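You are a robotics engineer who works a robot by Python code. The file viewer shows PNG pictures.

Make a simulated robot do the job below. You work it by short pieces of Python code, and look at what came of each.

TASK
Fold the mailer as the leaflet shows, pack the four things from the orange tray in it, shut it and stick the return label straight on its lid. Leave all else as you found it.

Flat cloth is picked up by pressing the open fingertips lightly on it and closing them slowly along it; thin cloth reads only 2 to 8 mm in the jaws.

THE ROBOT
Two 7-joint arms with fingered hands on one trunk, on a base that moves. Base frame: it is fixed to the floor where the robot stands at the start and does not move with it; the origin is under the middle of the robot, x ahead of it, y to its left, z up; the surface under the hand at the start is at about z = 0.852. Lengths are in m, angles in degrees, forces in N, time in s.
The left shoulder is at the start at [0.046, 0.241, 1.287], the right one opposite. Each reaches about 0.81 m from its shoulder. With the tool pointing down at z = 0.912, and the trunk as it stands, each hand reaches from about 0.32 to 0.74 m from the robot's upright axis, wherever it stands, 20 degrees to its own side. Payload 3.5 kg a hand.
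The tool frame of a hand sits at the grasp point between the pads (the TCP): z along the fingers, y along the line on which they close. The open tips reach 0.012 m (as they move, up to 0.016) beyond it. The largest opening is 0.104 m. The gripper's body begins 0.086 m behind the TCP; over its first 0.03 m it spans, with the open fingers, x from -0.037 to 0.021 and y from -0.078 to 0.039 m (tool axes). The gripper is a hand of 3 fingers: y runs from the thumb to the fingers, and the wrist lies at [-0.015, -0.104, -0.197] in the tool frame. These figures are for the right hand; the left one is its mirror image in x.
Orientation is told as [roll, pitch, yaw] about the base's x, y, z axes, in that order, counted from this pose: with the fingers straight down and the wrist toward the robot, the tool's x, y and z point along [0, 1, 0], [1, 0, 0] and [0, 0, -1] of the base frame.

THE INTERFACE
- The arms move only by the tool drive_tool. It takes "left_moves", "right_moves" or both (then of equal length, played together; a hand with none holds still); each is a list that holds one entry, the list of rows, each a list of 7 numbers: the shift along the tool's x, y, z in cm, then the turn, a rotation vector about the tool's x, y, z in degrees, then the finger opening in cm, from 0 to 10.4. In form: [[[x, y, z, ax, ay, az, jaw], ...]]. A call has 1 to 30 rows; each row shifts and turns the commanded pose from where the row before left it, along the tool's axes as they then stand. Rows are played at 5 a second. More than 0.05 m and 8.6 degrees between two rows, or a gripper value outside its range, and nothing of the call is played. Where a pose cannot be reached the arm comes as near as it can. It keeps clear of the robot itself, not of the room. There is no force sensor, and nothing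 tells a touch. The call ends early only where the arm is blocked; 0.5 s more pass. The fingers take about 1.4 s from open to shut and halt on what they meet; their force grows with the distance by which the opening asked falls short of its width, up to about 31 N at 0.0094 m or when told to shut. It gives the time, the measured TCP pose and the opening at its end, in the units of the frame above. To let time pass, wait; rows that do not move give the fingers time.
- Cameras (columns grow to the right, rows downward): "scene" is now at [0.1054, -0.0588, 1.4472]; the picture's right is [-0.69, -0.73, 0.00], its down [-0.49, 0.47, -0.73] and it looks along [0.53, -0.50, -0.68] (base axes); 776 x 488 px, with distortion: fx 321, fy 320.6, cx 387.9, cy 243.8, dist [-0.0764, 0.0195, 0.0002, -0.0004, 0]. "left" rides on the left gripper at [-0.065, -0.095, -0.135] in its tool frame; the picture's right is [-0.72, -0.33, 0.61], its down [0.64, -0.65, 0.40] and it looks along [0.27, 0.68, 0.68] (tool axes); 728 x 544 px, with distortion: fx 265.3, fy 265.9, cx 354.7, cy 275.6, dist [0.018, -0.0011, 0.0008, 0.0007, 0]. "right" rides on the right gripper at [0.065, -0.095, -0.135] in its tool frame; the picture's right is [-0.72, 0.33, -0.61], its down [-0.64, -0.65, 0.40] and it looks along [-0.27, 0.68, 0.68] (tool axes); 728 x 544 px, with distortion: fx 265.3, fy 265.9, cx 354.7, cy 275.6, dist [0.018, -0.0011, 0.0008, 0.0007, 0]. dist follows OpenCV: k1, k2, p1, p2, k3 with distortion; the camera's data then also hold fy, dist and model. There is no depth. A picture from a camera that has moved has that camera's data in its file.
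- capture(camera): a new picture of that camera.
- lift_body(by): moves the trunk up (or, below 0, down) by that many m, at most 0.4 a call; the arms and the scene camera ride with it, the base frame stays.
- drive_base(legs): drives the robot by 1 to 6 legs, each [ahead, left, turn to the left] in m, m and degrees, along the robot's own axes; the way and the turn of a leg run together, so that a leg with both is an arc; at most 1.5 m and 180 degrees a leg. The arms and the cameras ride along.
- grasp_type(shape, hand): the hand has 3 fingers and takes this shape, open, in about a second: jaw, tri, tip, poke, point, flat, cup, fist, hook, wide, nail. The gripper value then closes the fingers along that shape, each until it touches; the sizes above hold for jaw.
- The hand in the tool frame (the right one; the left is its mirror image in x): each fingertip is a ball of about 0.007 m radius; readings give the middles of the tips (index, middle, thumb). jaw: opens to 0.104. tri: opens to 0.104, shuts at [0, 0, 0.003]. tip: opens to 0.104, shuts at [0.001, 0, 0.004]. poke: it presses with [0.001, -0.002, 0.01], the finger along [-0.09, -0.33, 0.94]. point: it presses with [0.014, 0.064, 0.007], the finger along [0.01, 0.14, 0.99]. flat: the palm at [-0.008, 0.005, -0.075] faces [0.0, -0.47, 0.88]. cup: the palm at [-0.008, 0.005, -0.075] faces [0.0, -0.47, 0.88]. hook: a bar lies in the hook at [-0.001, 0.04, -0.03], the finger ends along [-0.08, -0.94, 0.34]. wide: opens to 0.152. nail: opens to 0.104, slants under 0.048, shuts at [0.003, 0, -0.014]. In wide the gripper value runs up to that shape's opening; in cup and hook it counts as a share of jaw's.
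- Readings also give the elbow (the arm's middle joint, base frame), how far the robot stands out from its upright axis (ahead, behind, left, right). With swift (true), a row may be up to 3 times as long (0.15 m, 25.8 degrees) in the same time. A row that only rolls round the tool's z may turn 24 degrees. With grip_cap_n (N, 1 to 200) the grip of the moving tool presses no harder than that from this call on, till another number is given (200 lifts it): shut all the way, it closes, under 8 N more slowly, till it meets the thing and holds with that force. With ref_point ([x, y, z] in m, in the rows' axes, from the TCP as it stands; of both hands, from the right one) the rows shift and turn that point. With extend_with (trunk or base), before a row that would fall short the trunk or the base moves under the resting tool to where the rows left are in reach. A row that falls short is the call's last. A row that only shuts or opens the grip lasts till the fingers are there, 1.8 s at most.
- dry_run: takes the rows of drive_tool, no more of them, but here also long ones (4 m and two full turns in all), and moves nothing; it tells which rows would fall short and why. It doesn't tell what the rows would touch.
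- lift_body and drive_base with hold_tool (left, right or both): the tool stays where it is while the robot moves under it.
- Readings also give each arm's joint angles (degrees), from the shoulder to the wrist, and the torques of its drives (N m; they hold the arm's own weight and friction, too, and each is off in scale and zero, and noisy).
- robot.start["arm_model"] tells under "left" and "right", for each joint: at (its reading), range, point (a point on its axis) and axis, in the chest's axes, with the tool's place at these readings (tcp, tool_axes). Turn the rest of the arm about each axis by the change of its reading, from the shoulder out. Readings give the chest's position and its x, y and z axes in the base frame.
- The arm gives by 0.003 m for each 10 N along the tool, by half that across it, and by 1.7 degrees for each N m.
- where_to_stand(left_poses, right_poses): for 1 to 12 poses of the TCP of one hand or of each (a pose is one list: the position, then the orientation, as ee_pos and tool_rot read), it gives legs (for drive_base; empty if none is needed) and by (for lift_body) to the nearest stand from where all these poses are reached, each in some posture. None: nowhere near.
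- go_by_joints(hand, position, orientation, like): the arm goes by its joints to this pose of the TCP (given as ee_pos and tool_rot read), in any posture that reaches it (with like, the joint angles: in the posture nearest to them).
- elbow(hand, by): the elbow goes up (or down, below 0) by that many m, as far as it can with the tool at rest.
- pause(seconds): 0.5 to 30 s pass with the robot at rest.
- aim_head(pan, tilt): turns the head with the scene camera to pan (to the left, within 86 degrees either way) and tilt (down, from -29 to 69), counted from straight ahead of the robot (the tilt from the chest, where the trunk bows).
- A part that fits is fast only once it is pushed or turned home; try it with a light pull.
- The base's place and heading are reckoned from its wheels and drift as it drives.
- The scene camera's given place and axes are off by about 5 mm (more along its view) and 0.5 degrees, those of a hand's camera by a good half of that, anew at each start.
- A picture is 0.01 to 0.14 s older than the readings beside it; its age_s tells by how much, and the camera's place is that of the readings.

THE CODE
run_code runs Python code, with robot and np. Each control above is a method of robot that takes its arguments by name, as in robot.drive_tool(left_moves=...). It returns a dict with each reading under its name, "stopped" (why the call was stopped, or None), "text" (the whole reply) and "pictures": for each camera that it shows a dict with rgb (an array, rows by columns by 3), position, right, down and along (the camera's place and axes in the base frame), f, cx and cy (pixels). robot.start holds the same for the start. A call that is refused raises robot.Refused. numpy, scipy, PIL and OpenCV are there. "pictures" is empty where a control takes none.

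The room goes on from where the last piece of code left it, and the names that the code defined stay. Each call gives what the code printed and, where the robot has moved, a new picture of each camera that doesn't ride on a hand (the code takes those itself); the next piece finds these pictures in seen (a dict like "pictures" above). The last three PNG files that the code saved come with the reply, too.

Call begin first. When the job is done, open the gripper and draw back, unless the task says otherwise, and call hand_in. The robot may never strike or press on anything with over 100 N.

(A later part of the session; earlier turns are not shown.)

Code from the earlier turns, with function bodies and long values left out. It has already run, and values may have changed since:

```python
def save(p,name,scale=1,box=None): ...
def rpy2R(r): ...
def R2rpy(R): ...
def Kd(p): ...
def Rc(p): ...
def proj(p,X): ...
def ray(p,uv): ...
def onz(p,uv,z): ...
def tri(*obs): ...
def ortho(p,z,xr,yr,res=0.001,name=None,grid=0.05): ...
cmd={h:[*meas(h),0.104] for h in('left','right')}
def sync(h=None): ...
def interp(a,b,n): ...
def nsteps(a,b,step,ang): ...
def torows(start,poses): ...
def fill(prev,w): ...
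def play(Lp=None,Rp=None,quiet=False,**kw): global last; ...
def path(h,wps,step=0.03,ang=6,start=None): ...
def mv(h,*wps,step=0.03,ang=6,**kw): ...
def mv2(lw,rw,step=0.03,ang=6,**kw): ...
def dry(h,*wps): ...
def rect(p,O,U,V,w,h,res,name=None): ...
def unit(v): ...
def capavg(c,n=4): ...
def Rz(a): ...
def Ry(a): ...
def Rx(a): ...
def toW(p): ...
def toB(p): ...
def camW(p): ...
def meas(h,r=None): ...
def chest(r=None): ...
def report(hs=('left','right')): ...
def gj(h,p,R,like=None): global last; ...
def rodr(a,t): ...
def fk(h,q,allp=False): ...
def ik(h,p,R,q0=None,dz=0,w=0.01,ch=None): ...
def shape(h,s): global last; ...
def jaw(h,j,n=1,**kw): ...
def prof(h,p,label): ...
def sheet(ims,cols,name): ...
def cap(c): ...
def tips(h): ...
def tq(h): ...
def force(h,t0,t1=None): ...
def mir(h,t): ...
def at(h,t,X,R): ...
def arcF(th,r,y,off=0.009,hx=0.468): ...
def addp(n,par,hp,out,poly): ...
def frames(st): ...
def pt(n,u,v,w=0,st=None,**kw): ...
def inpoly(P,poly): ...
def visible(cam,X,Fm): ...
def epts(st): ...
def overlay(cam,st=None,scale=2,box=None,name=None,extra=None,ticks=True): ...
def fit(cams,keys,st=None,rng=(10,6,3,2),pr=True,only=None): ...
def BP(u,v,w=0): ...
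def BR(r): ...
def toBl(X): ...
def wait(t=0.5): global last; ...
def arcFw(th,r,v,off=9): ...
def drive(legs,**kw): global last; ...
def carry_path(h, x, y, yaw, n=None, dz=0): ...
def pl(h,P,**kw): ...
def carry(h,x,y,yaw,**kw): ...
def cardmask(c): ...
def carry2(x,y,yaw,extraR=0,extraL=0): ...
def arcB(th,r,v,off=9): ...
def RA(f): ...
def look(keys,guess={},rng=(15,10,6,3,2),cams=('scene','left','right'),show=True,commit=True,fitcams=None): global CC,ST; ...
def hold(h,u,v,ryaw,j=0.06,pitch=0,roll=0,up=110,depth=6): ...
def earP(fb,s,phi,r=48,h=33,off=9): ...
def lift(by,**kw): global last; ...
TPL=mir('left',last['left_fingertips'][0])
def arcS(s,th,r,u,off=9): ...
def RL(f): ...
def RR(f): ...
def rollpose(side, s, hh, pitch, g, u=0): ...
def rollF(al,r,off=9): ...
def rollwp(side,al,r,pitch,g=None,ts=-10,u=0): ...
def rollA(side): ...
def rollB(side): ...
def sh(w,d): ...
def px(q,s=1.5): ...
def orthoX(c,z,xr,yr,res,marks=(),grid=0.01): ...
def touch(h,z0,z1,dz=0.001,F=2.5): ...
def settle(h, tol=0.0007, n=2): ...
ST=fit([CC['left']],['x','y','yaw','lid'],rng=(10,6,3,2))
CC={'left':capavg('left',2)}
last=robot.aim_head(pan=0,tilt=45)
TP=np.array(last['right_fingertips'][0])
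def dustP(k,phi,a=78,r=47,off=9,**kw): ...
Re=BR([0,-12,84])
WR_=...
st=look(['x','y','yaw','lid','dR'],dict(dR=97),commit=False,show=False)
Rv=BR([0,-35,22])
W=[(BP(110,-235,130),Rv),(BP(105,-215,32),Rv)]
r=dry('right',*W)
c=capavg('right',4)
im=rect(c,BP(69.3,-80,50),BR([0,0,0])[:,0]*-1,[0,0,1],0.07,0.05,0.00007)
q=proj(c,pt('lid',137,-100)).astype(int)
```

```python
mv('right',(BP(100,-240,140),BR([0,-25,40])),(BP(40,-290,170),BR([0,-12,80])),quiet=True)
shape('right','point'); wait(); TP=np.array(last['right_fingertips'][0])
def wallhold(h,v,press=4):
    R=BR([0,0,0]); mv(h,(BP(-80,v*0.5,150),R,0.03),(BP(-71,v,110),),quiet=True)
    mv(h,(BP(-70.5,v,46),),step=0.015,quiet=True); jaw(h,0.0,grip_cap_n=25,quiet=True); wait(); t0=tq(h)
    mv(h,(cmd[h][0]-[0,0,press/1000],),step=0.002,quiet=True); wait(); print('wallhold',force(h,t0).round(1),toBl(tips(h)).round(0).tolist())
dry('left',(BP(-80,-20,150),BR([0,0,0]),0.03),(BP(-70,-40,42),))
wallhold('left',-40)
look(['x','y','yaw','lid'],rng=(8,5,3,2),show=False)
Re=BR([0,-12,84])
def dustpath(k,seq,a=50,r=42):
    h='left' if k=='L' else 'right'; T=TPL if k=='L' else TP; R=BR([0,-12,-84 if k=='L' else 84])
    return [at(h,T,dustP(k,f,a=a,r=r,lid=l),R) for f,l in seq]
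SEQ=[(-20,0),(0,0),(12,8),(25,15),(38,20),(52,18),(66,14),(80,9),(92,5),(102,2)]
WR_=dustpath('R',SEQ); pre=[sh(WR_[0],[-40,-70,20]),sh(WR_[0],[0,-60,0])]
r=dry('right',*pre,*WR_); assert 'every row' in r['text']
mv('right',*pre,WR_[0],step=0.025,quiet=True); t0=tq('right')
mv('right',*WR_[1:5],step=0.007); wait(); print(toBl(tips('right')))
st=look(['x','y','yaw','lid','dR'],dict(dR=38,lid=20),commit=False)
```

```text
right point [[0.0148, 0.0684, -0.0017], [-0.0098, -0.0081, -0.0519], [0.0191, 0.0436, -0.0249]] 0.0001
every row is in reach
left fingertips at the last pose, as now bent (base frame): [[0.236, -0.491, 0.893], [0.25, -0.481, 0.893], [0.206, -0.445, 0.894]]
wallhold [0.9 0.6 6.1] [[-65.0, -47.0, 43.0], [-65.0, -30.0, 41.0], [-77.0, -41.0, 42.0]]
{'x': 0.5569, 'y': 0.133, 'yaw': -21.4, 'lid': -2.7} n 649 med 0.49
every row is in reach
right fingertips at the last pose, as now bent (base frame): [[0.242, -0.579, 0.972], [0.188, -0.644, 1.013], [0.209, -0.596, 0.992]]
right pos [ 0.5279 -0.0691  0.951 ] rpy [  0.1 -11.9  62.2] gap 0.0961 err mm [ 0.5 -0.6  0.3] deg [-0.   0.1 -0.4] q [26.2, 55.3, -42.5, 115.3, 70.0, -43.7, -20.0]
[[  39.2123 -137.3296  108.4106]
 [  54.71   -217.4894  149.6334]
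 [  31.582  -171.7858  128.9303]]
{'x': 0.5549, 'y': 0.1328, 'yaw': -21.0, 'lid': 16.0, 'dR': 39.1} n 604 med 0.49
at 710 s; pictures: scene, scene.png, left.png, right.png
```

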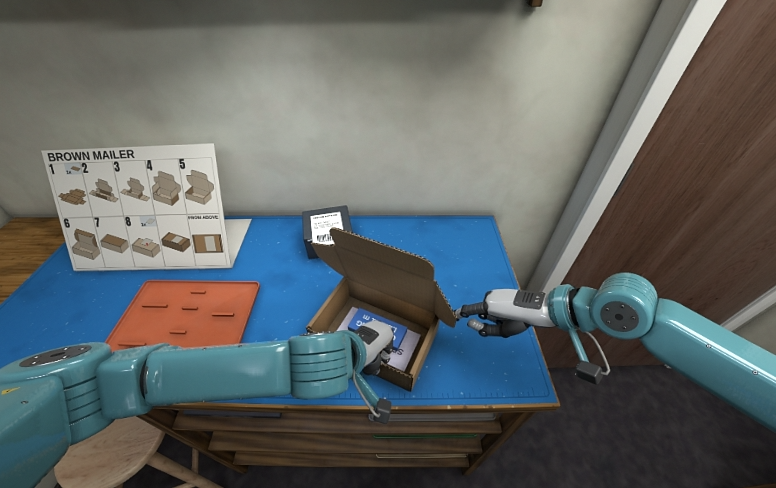

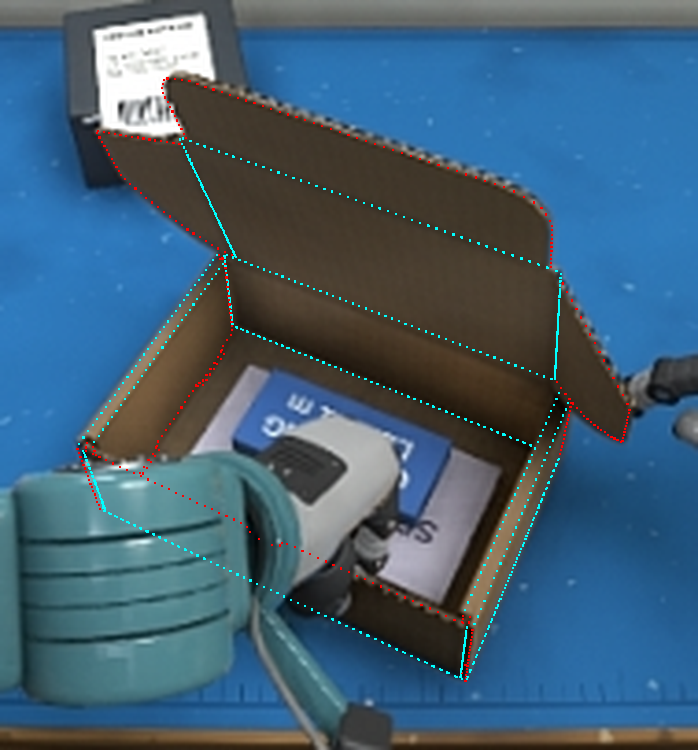

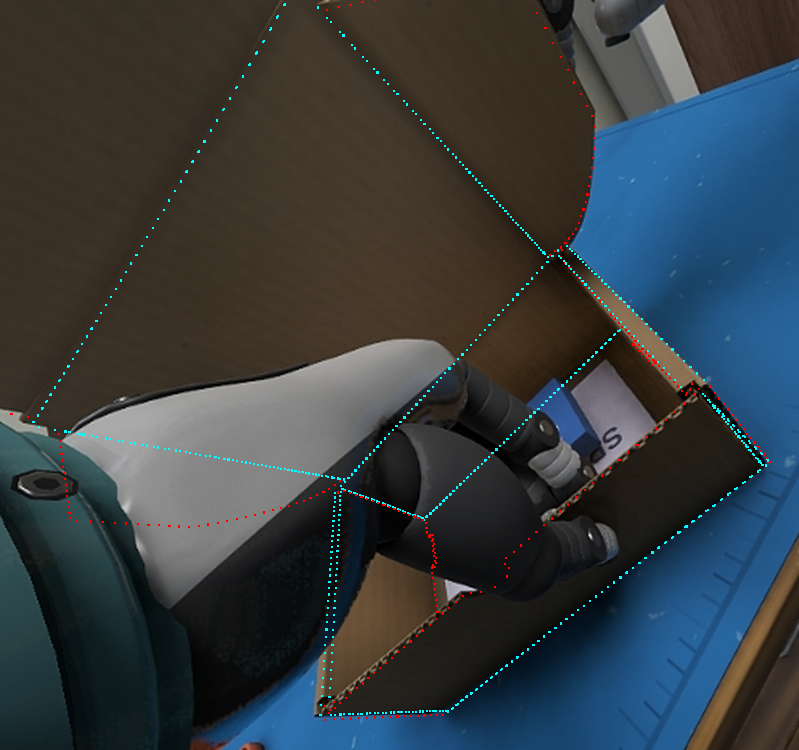

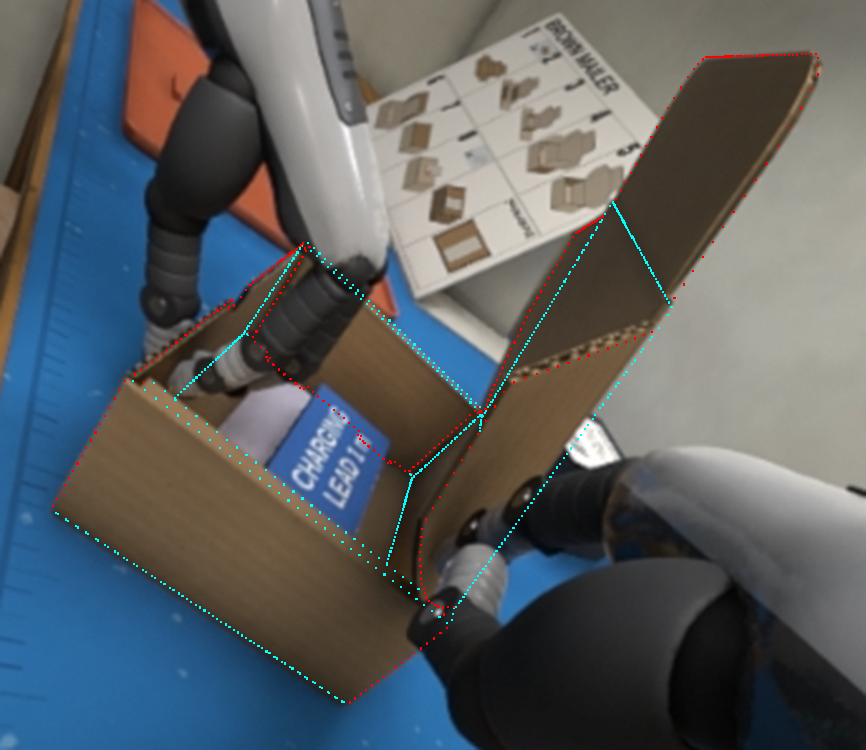

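```python
mv('right',*WR_[5:],step=0.007); wait(); print(toBl(tips('right')))
st=look(['x','y','yaw','lid','dR'],dict(dR=100,lid=3),commit=False,show=False); overlay(CC['scene'],st,scale=None,name='s1.png')
mv('right',*dustpath('R',[(80,3),(60,3)]),sh(dustpath('R',[(50,3)])[0],[0,-60,10]),step=0.012,quiet=True); wait(1)
look(['x','y','yaw','lid','dR','T'],dict(dR=62,lid=2),show=False); overlay(CC['left'],scale=None,name='l2.png'); overlay(CC['scene'],scale=None,name='s2.png')
```

```text
right pos [ 0.5315 -0.0296  0.9603] rpy [  0.2 -11.7  62.7] gap 0.0 err mm [-1.  -0.6  1.4] deg [-0.2  0.3  0.1] q [29.8, 48.5, -44.5, 115.6, 62.7, -48.8, -13.4]
[[  27.898   -97.9208  118.6238]
 [  44.0028 -179.0941  159.582 ]
 [  20.6837 -133.5436  138.7563]]
{'x': 0.5545, 'y': 0.1335, 'yaw': -20.9, 'lid': 2.8, 'dR': 103.6} n 598 med 0.49
{'x': 0.5544, 'y': 0.1333, 'yaw': -21.1, 'lid': 3.3, 'dR': 68.2, 'T': -1.7} n 636 med 0.49
at 717 s; pictures: scene, s1.png, l2.png, s2.png
```

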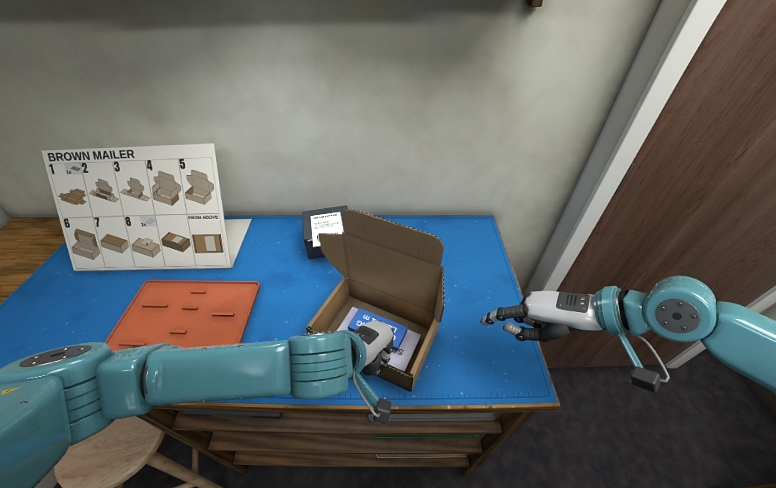

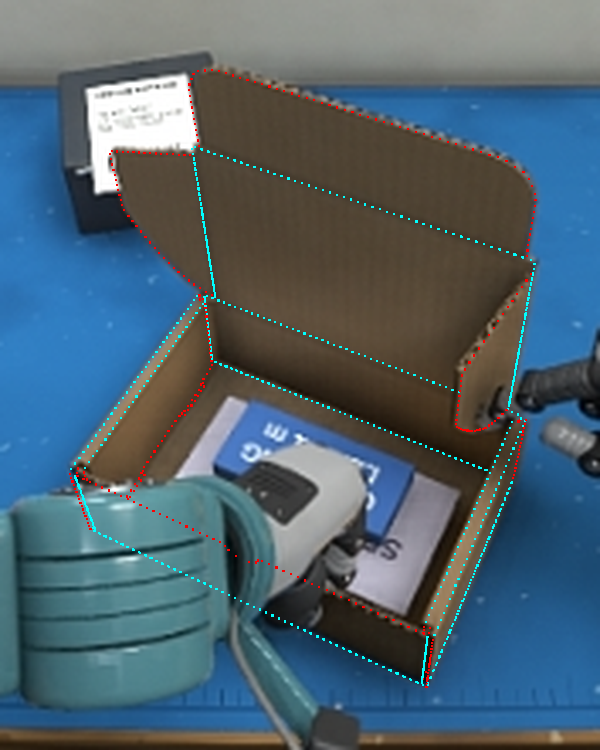

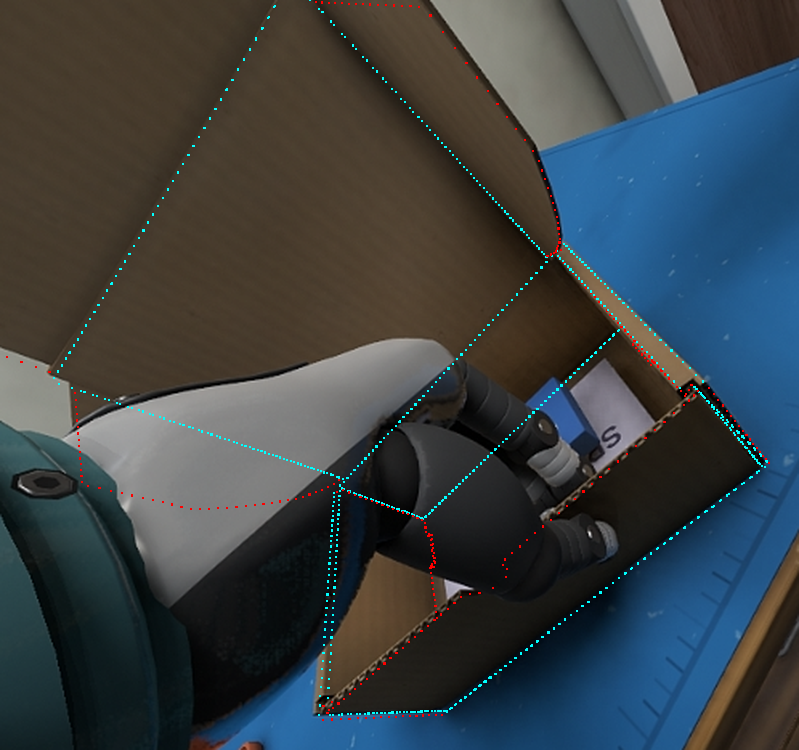

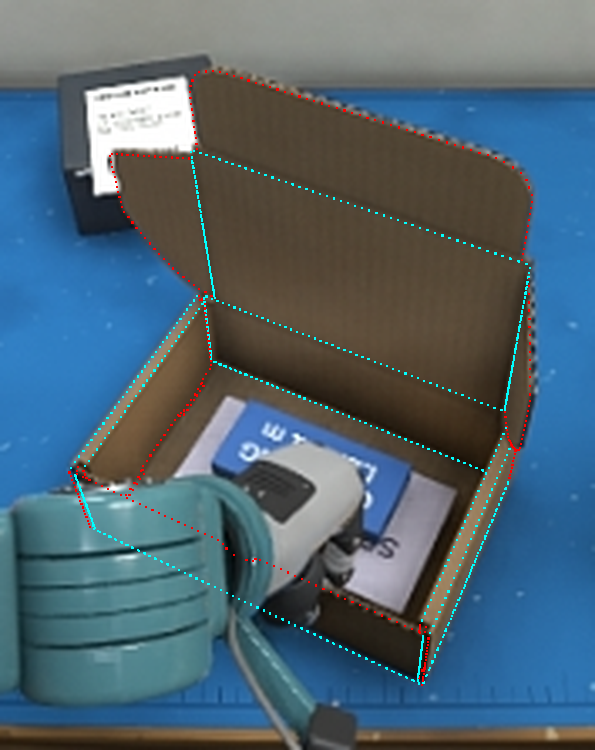

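```python
import inspect
print(ST)
report()
c=cap('scene'); save(c,'s.png',2)
c=cap('left'); save(c,'l.png',1.5)
c=cap('right'); save(c,'r.png',1.5)
```

```text
{'x': 0.5544149358979522, 'y': 0.13332882790942258, 'z': 0.855, 'yaw': -21.13458581956854, 'rx': 0, 'ry': 0, 'F': 89.44785550859439, 'B': 88.17146795632999, 'lid': 3.3463751258349266, 'T': -1.7420416657258695, 'eFL': 90, 'eBL': 90, 'dL': 0.0, 'oL': 90, 'sL': 90, 'iL': 90, 'eFR': 90, 'eBR': 90, 'dR': 68.16628266920387, 'oR': 90, 'sR': 90, 'iR': 90}
left pos [0.4786 0.1225 0.9004] rpy [ -0.1  -0.2 -22.2] gap 0.0001 err mm [1.7 1.2 3.4] deg [-0.2 -0.1 -0.5] q [49.5, 28.7, -84.8, 116.2, 15.6, -73.2, 63.2]
right pos [ 0.5112 -0.1217  0.9713] rpy [  0.1 -11.9  62.6] gap 0.0 err mm [-1.6  0.4  2.8] deg [-0.   0.1  0. ] q [21.5, 67.1, -38.0, 118.3, 83.4, -39.6, -28.9]
at 717 s; pictures: s.png, l.png, r.png
```

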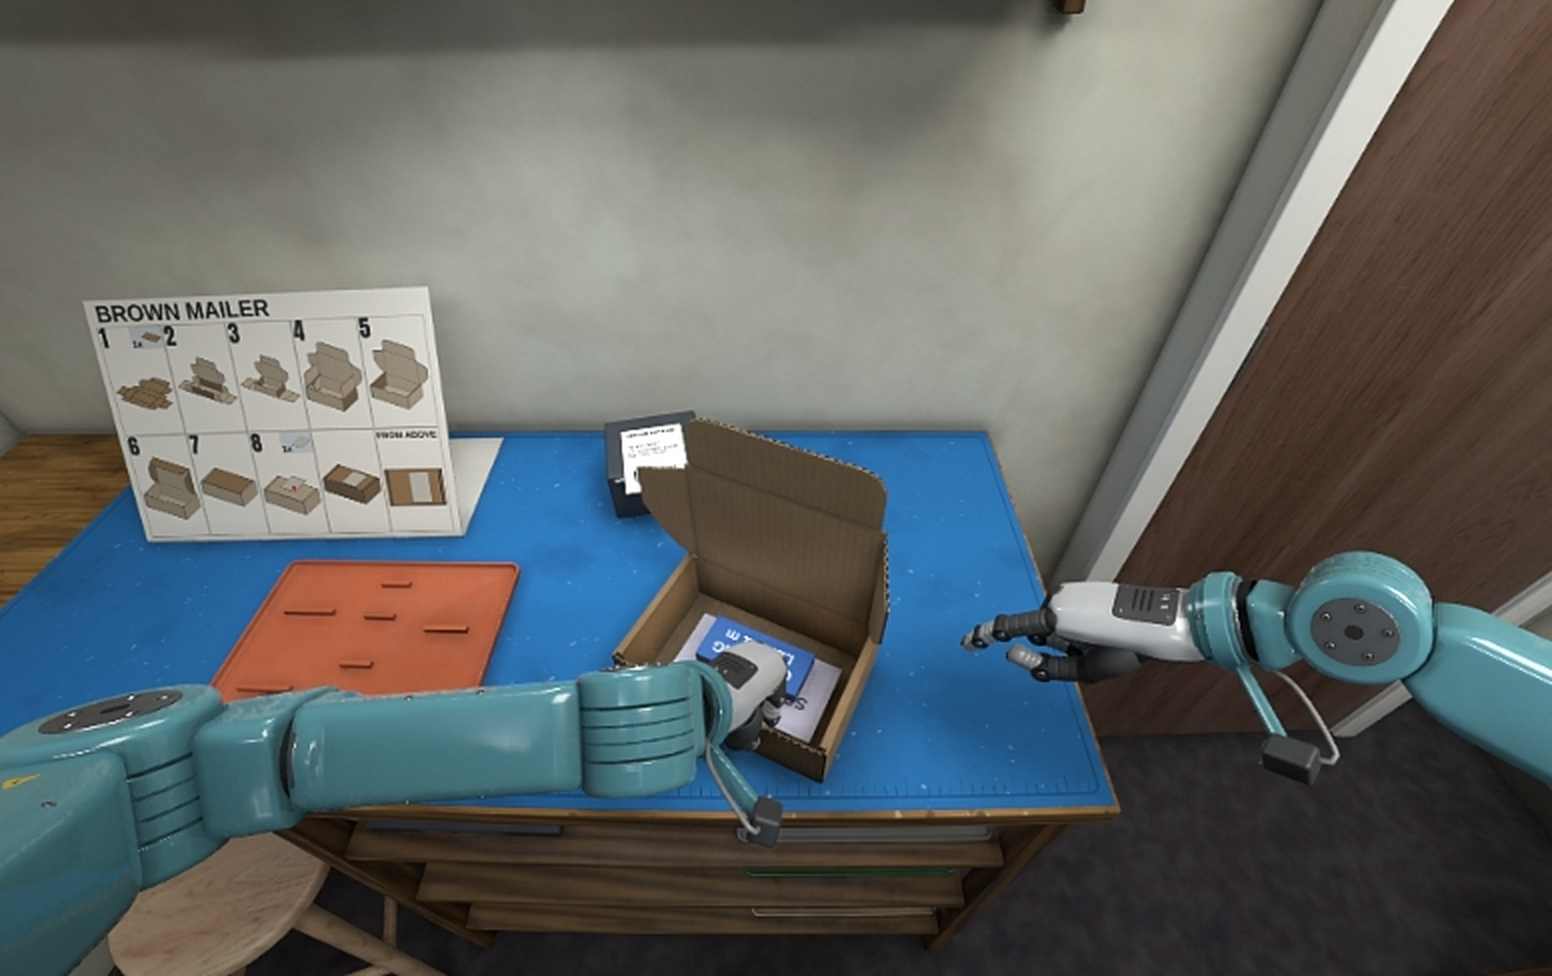

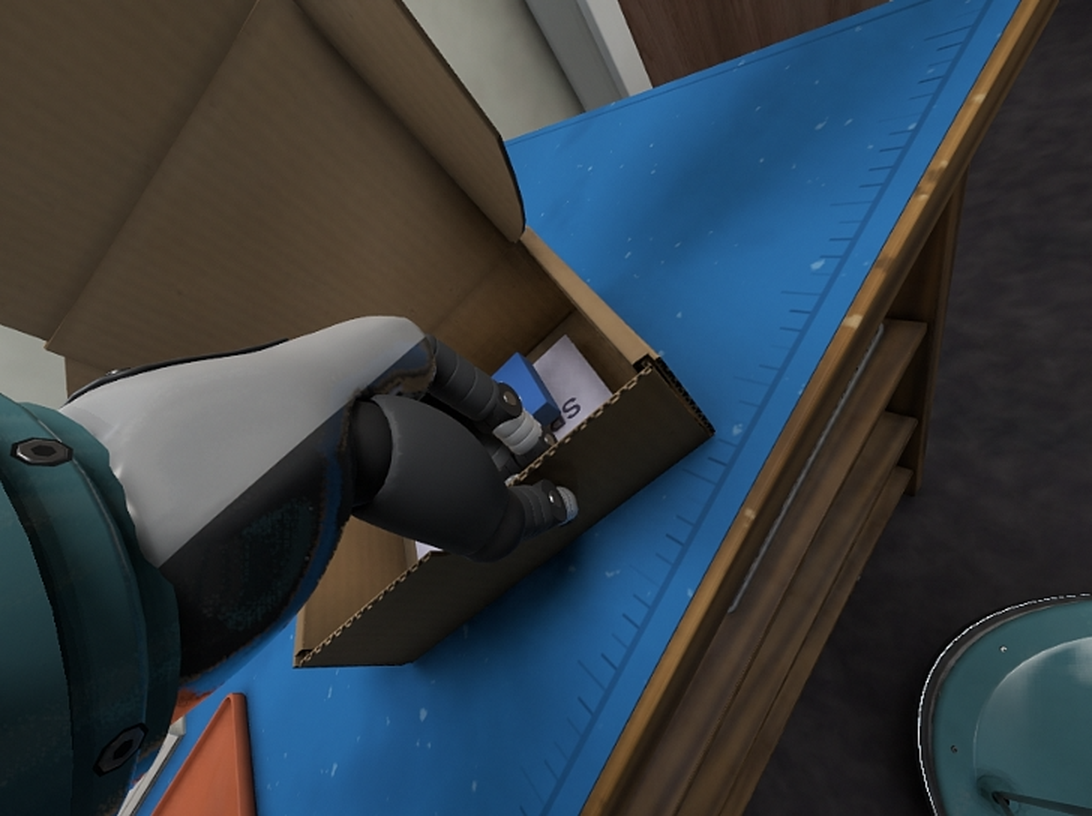

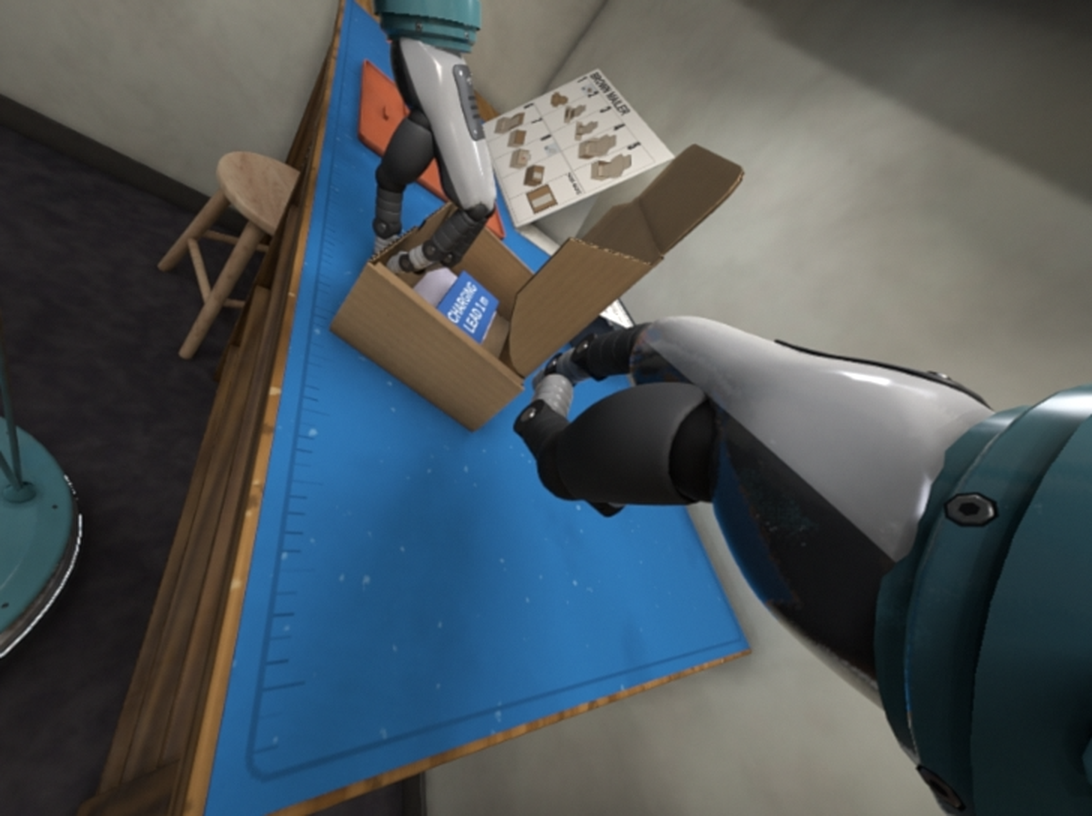

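```python
mv('right',(cmd['right'][0]+[-0.01,-0.05,0.02],),quiet=True)
mv('left',(cmd['left'][0]+[0,0,0.004],),step=0.002,quiet=True); wait()
print(cmd['left'][0], meas('left')[0])
P=carry_path('left',0.54,0.095,4.0)
print(len(P),P[-1])
```

```text
[0.4769 0.1213 0.901 ] [0.478  0.1203 0.9008]
6 [array([0.475 , 0.0512, 0.901 ]), array([[-0.0594,  0.9982,  0.    ],
       [ 0.9982,  0.0594,  0.    ],
       [ 0.    ,  0.    , -1.    ]]), 0.0]
at 719 s; pictures: scene
```

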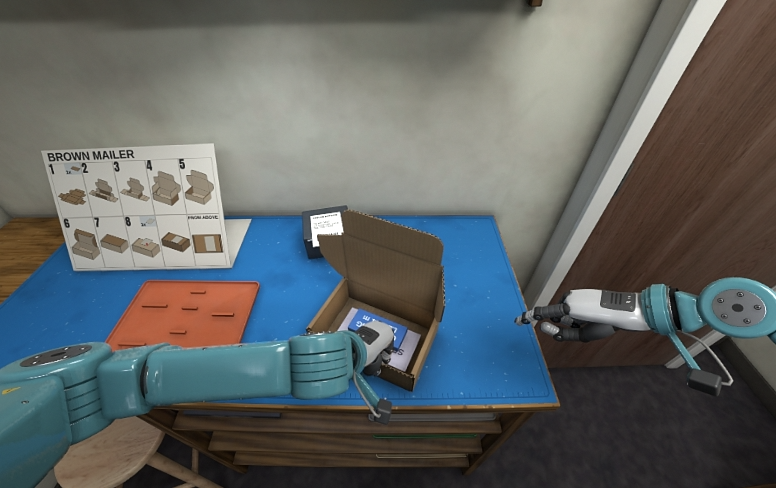

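```python
r=dry('left',(P[-1][0],P[-1][1]))
if 'every row' in r['text']:
    carry('left',0.54,0.095,4.0,n=12); wait()
    look(['x','y','yaw','lid'],rng=(25,15,10,6,3,2))
    look(['x','y','yaw','lid','dR','dL','T'],rng=(6,3,2))
```

```text
every row is in reach
left fingertips at the last pose, as now bent (base frame): [[0.187, -0.536, 0.898], [0.194, -0.521, 0.897], [0.178, -0.527, 0.899]]
left pos [0.4751 0.0515 0.9014] rpy [0. 0. 3.] gap 0.0001 err mm [0.2 0.2 0.4] deg [ 0.   0.  -0.4] q [44.0, 7.0, -82.7, 104.2, 4.3, -96.9, 82.4]
{'x': 0.5401, 'y': 0.093, 'yaw': 5.0, 'lid': 3.8} n 623 med 0.47
{'x': 0.5406, 'y': 0.0933, 'yaw': 4.6, 'lid': 4.0, 'dR': 65.5, 'dL': 3.1, 'T': -2.3} n 639 med 0.48
at 722 s; pictures: scene, scene.png, left.png, right.png
```

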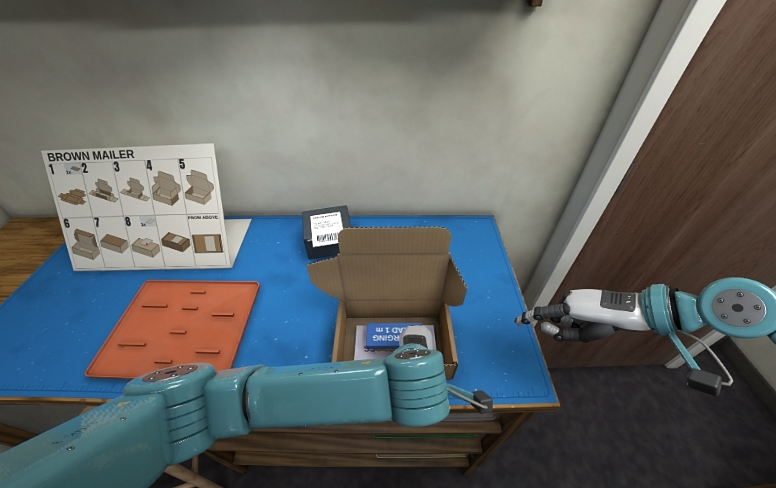

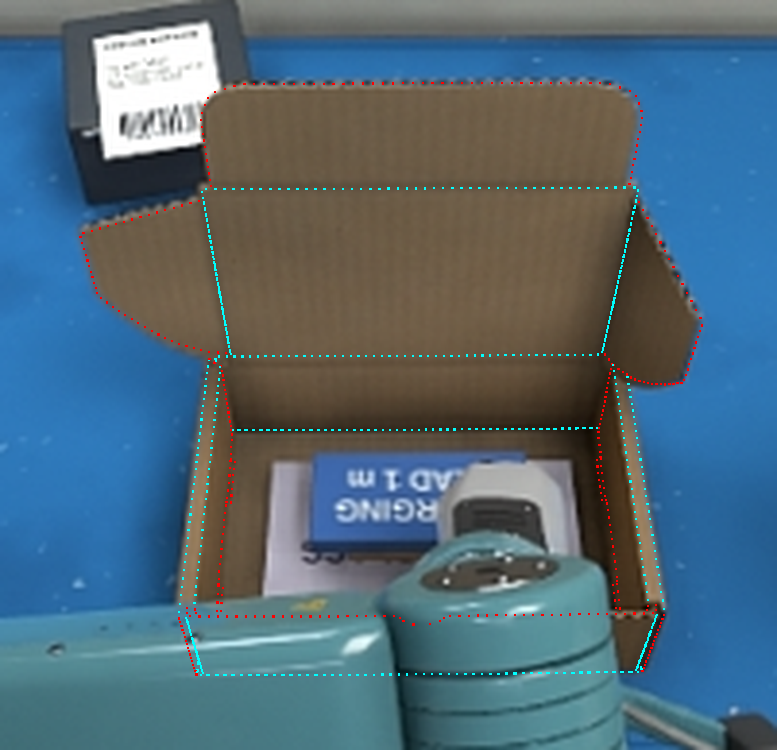

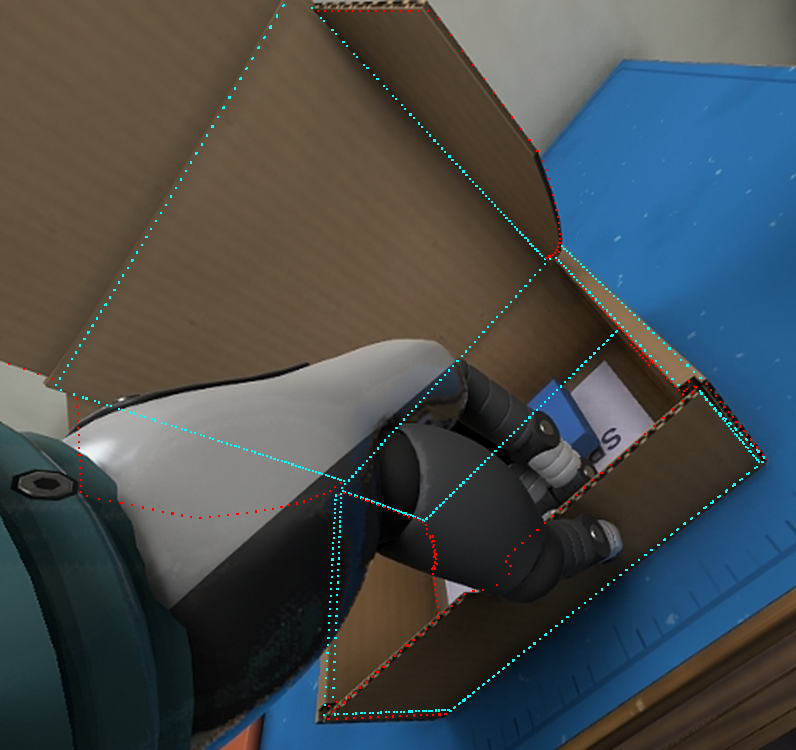

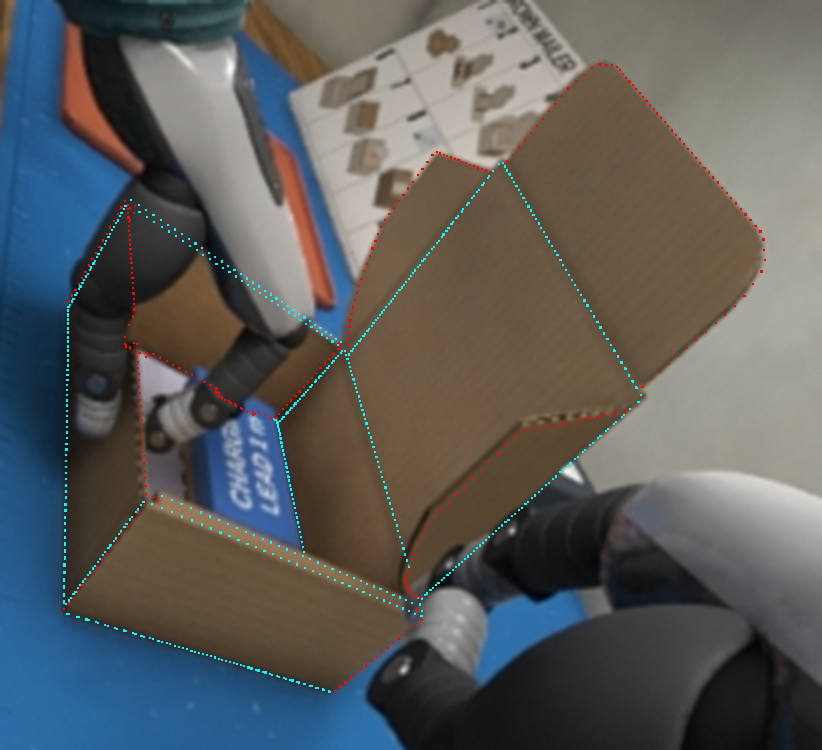

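```python
ST.update(dL=1.0,T=-1.0)
jaw('left',0.03,quiet=True); wait()
mv('left',(BP(-72,-40,110),),step=0.015,quiet=True)
mv('left',(BP(-75,60,135),BR([0,0,-20])),(BP(-50,220,135),BR([0,-8,-55])),quiet=True)
shape('left','point'); wait(1.0)
print(last['left_fingertips'],TP,TPL)
TPL=mir('left',last['left_fingertips'][0])
W=dustpath('L',SEQ)
r=dry('left',sh(W[0],[-40,70,20]),sh(W[0],[0,60,0]),*W)
for w in [sh(W[0],[-40,70,20]),sh(W[0],[0,60,0]),W[0],W[-1]]:
    print(ik('left',w[0],w[1],q0=np.array(last['left_joint angles'])), (w[0]+w[1]@np.array([0.015,-0.104,-0.197])).round(3))
report()
```

```text
left point [[-0.0133, 0.0644, 0.0003], [0.0097, -0.0076, -0.0513], [-0.018, 0.0341, -0.0271]] 0.0001
[[-0.0142, 0.0628, -0.0001], [0.0099, -0.0066, -0.0572], [-0.0184, 0.0302, -0.0266]] [ 0.0145  0.063  -0.0005] [ 0.0141  0.0626 -0.0001]
every row is in reach
left fingertips at the last pose, as now bent (base frame): [[0.331, -0.446, 0.973], [0.38, -0.378, 1.014], [0.339, -0.41, 0.992]]
(array([ 57.,  49., -58.,  71., 115., -70., -78.]), np.float64(0.0), np.float64(0.0), array([0.29, 0.54, 1.18])) [0.571 0.506 1.15 ]
(array([ 60.,  38., -54.,  53., 111., -75., -85.]), np.float64(0.0), np.float64(0.0), array([0.34, 0.49, 1.17])) [0.612 0.5   1.13 ]
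(array([ 57.,  33., -51.,  60., 104., -71., -76.]), np.float64(0.0), np.float64(0.0), array([0.34, 0.48, 1.16])) [0.617 0.44  1.13 ]
(array([ 52.,  44., -59.,  86., 103., -59., -62.]), np.float64(0.0), np.float64(0.0), array([0.3 , 0.52, 1.16])) [0.552 0.398 1.13 ]
left pos [0.474  0.3094 0.9905] rpy [  0.   -7.9 -50.6] gap 0.0001 err mm [0.8 0.8 0.5] deg [ 0.1  0.1 -0.2] q [54.5, 73.8, -73.3, 124.6, 73.6, -34.0, -6.1]
right pos [ 0.5023 -0.1736  0.9888] rpy [ -0.  -11.8  62.7] gap 0.0 err mm [-0.5 -1.5  0.3] deg [-0.2  0.1  0.1] q [15.3, 78.6, -32.6, 118.3, 101.4, -35.5, -42.5]
at 731 s; pictures: scene
```

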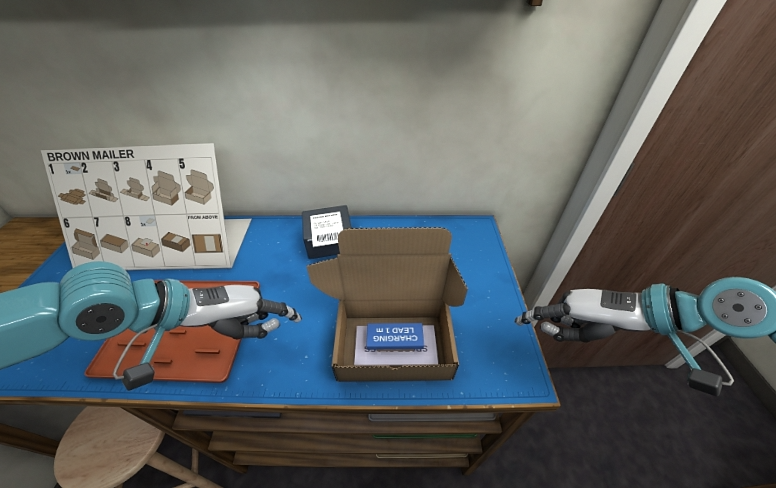

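```python
shape('right','jaw'); jaw('right',0.03,quiet=True)
look(['x','y','yaw','lid'],rng=(6,3,2),show=False)
r=dry('right',(BP(-90,-120,150),BR([0,0,25])),(BP(-80,20,150),BR([0,0,0])),(BP(-70.5,40,42),))
if 'every row' in r['text']:
    mv('right',(BP(-90,-120,150),BR([0,0,25]),0.03),quiet=True)
    wallhold('right',40)
    W=dustpath('L',SEQ)
    mv('left',sh(W[0],[-40,70,20]),sh(W[0],[0,60,0]))
    look(['x','y','yaw','lid','dL'],rng=(6,3,2))
    print(toBl(tips('left')).round(0))
```

```text
right jaw [[0.0059, 0.059, 0.0026], [-0.0111, 0.0505, 0.0054], [0.0017, -0.0564, 0.003]] 0.0968
{'x': 0.5406, 'y': 0.0938, 'yaw': 4.9, 'lid': 4.3} n 782 med 0.49
every row is in reach
right fingertips at the last pose, as now bent (base frame): [[0.239, -0.459, 0.893], [0.232, -0.474, 0.893], [0.197, -0.447, 0.894]]
wallhold [-1.3 -3.4  8.7] [[-67.0, 45.0, 41.0], [-66.0, 28.0, 43.0], [-78.0, 38.0, 44.0]]
left pos [0.6234 0.3569 0.9584] rpy [  0.1 -12.  -79.4] gap 0.0001 err mm [ 1.5 -0.7 -0.4] deg [ 0.  -0.1 -0.3] q [64.5, 39.8, -66.4, 52.5, 120.1, -71.1, -87.1]
{'x': 0.5409, 'y': 0.0946, 'yaw': 4.0, 'lid': 4.1, 'dL': 4.3} n 528 med 0.49
[[ 94. 193. 117.]
 [108. 275. 158.]
 [ 85. 230. 136.]]
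at 745 s; pictures: scene, scene.png, left.png, right.png
```

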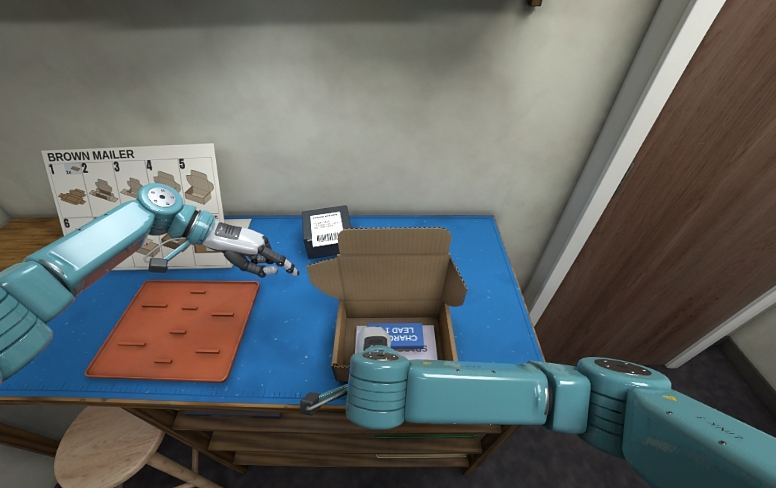

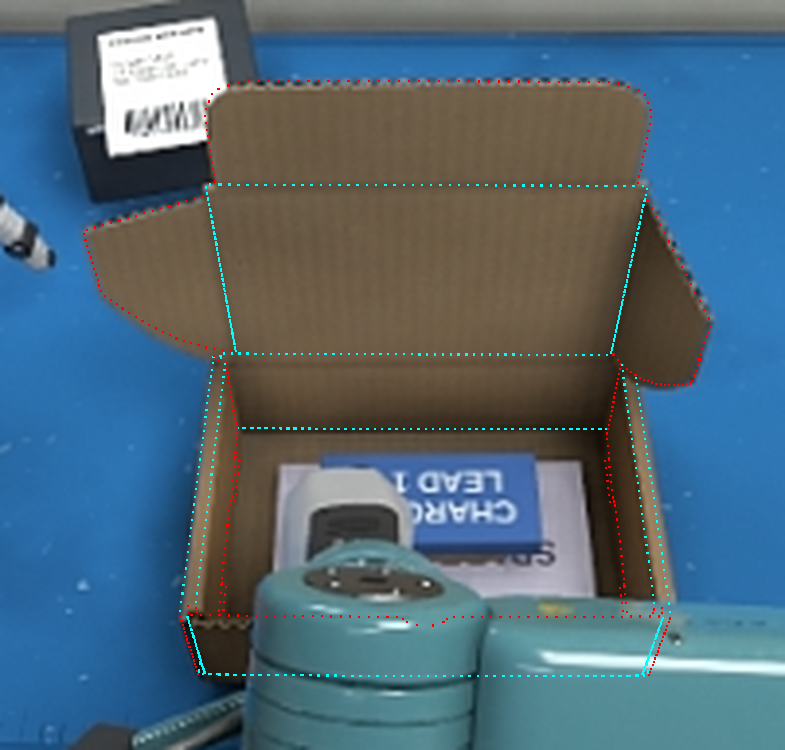

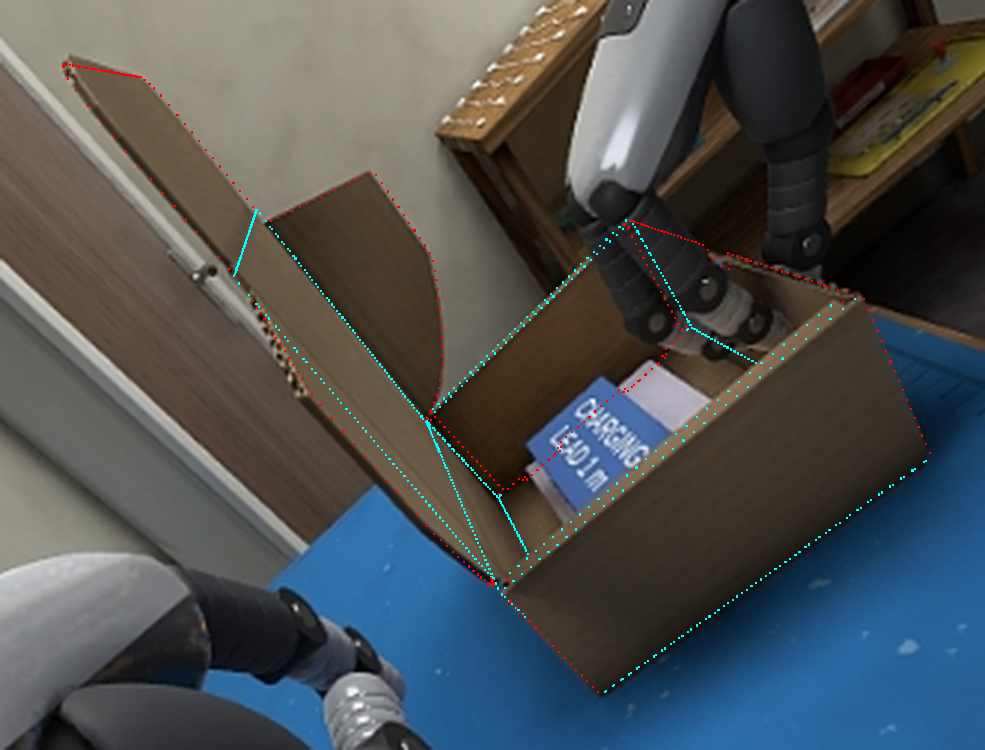

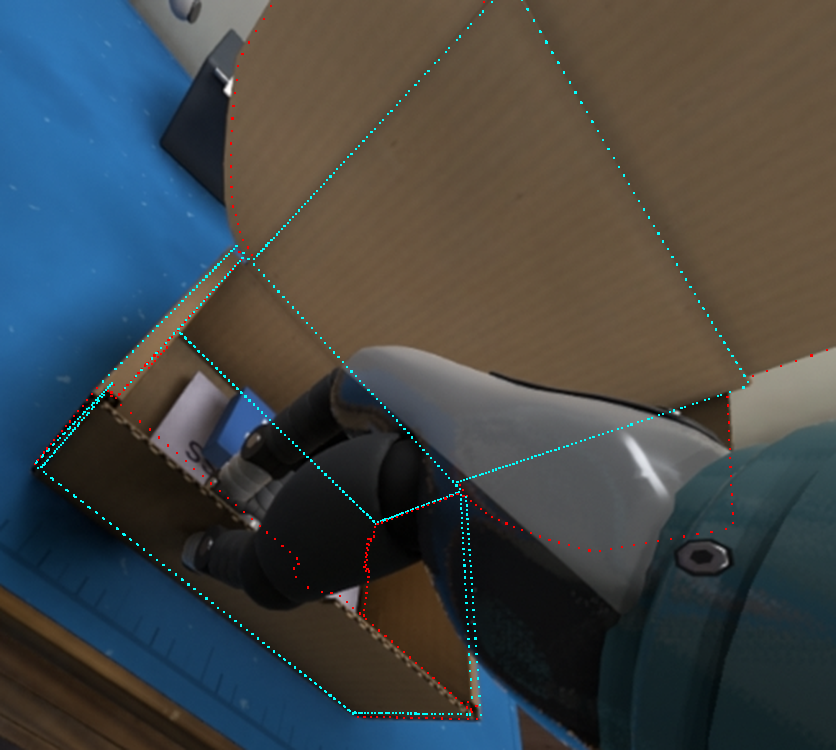

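```python
TPL=mir('left',last['left_fingertips'][0]); print(TPL)
W=dustpath('L',SEQ)
mv('left',W[0],step=0.015,quiet=True); wait(); t0=tq('left')
for w,s in zip(W[1:7],SEQ[1:7]):
    mv('left',w,step=0.007,quiet=True); print(s,force('left',t0).round(1),toBl(tips('left')[0]).round(0))
look(['x','y','yaw','lid','dL'],guess={'dL':66,'lid':14},rng=(15,10,6,3,2))
```

```text
[ 0.0142  0.0628 -0.0001]
(0, 0) [0.1 0.4 0.5] [ 82. 139. 118.]
(12, 8) [ 0.7  0.5 -0.1] [ 66. 140. 117.]
(25, 15) [2.5 0.1 1.5] [ 55. 139. 116.]
(38, 20) [2.4 1.6 3.4] [ 41. 137. 111.]
(52, 18) [2.3 1.2 1.5] [ 33. 130. 105.]
(66, 14) [1.3 3.2 2.3] [ 27. 124. 107.]
{'x': 0.5402, 'y': 0.0938, 'yaw': 4.7, 'lid': 12.4, 'dL': 61.2} n 537 med 0.45
at 753 s; pictures: scene, scene.png, left.png, right.png
```

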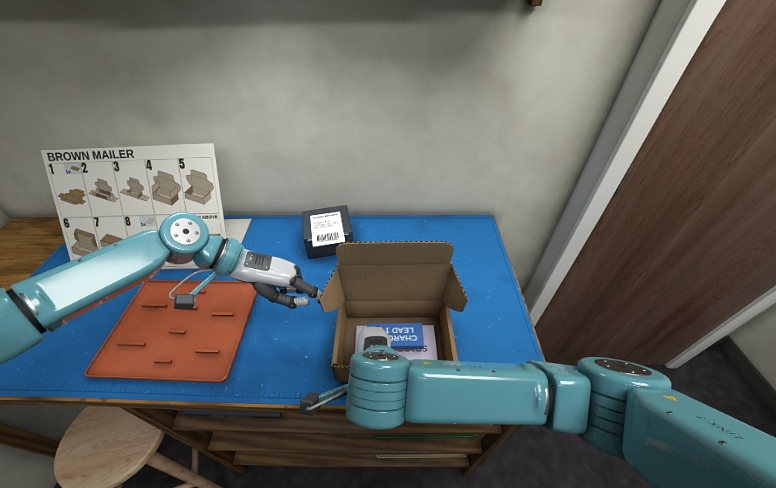

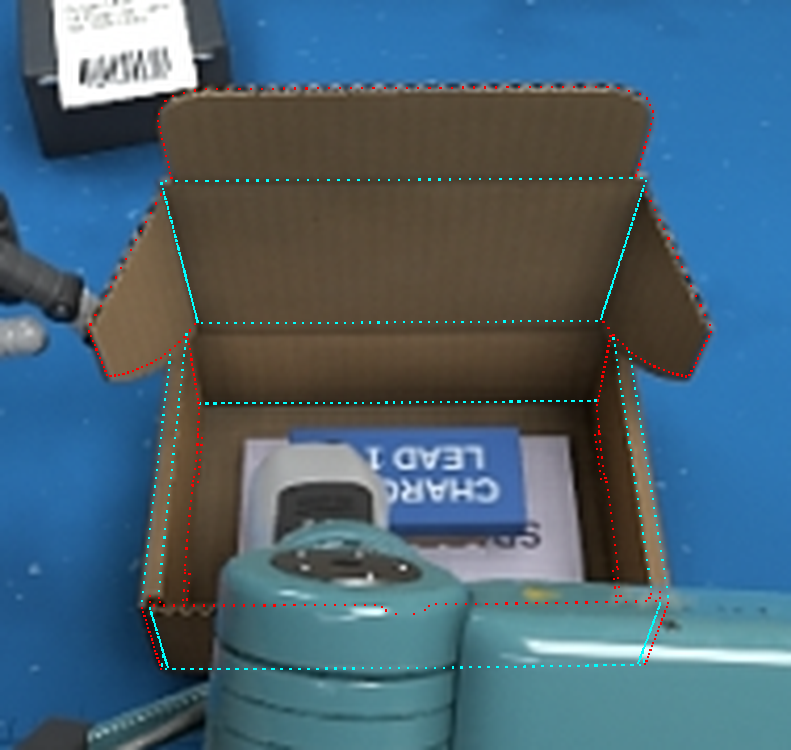

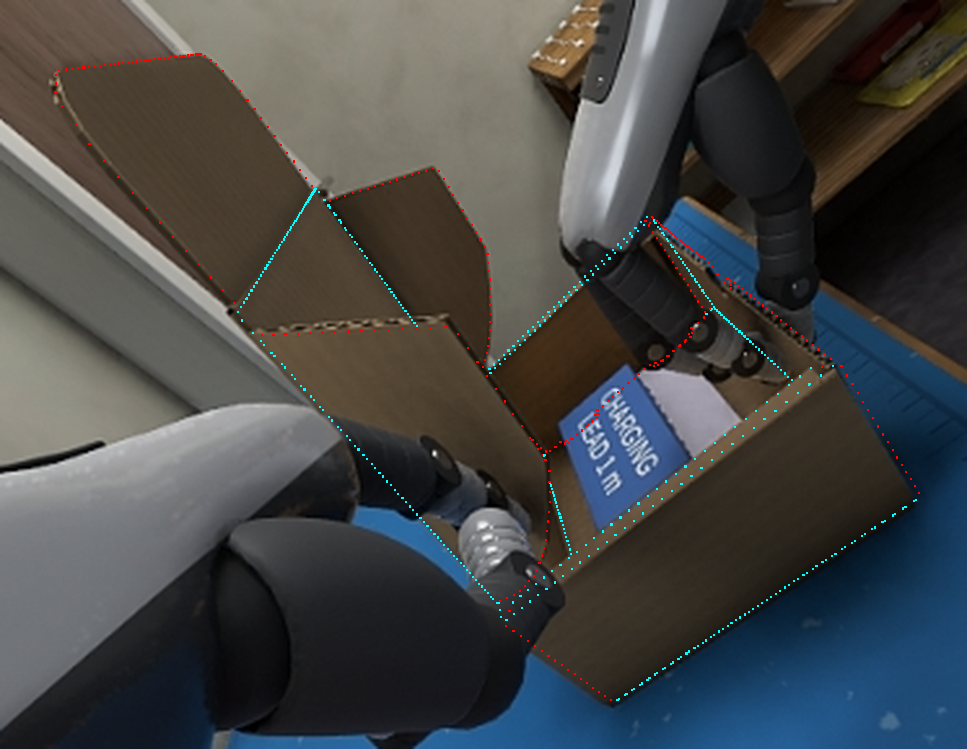

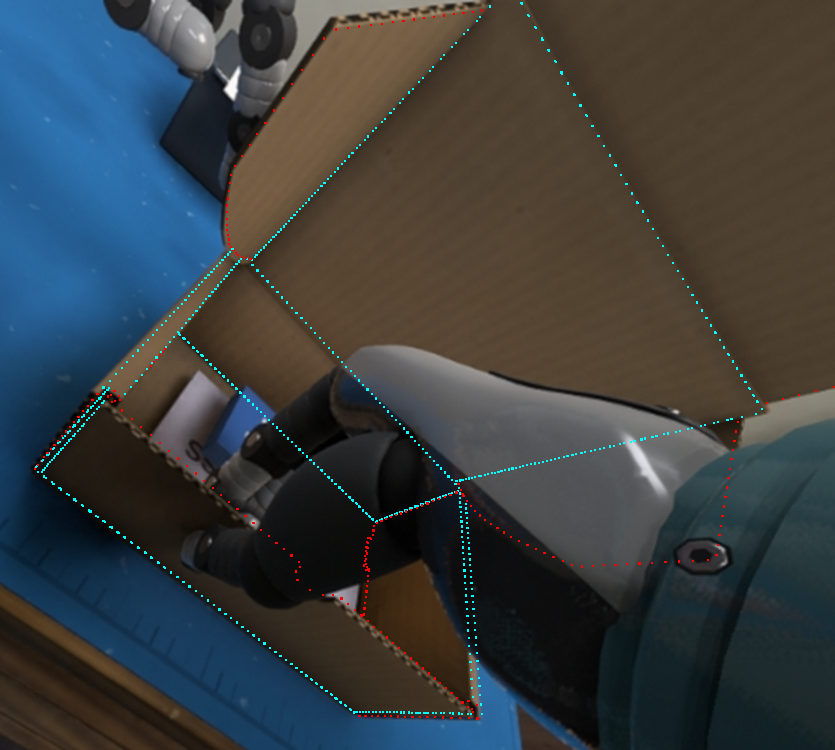

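```python
W=dustpath('L',SEQ+[(107,2)])
for w,s in zip(W[7:],(SEQ+[(107,2)])[7:]):
    mv('left',w,step=0.007,quiet=True); print(s,force('left',t0).round(1),toBl(tips('left')[0]).round(0))
wait()
look(['x','y','yaw','lid','dL'],guess={'dL':104,'lid':4},rng=(15,10,6,3,2),show=False)
W2=dustpath('L',[(80,3),(60,3)])
mv('left',*W2,step=0.01,quiet=True); mv('left',sh(W2[-1],[-10,50,10]),quiet=True); wait()
look(['x','y','yaw','lid','dL','dR'],guess={'dL':68,'lid':4},rng=(15,10,6,3,2))
```

```text
(80, 9) [0.4 2.3 0.4] [ 27. 114. 110.]
(92, 5) [-0.5  3.2  0.5] [ 27. 106. 112.]
(102, 2) [-1.   3.8  0. ] [ 27.  98. 115.]
(107, 2) [-1.2  2.9  1. ] [ 28.  93. 116.]
{'x': 0.5402, 'y': 0.0943, 'yaw': 4.5, 'lid': 3.9, 'dL': 109.7} n 522 med 0.49
{'x': 0.5402, 'y': 0.0941, 'yaw': 4.6, 'lid': 3.4, 'dL': 71.9, 'dR': 66.3} n 577 med 0.46
at 759 s; pictures: scene, scene.png, left.png, right.png
```

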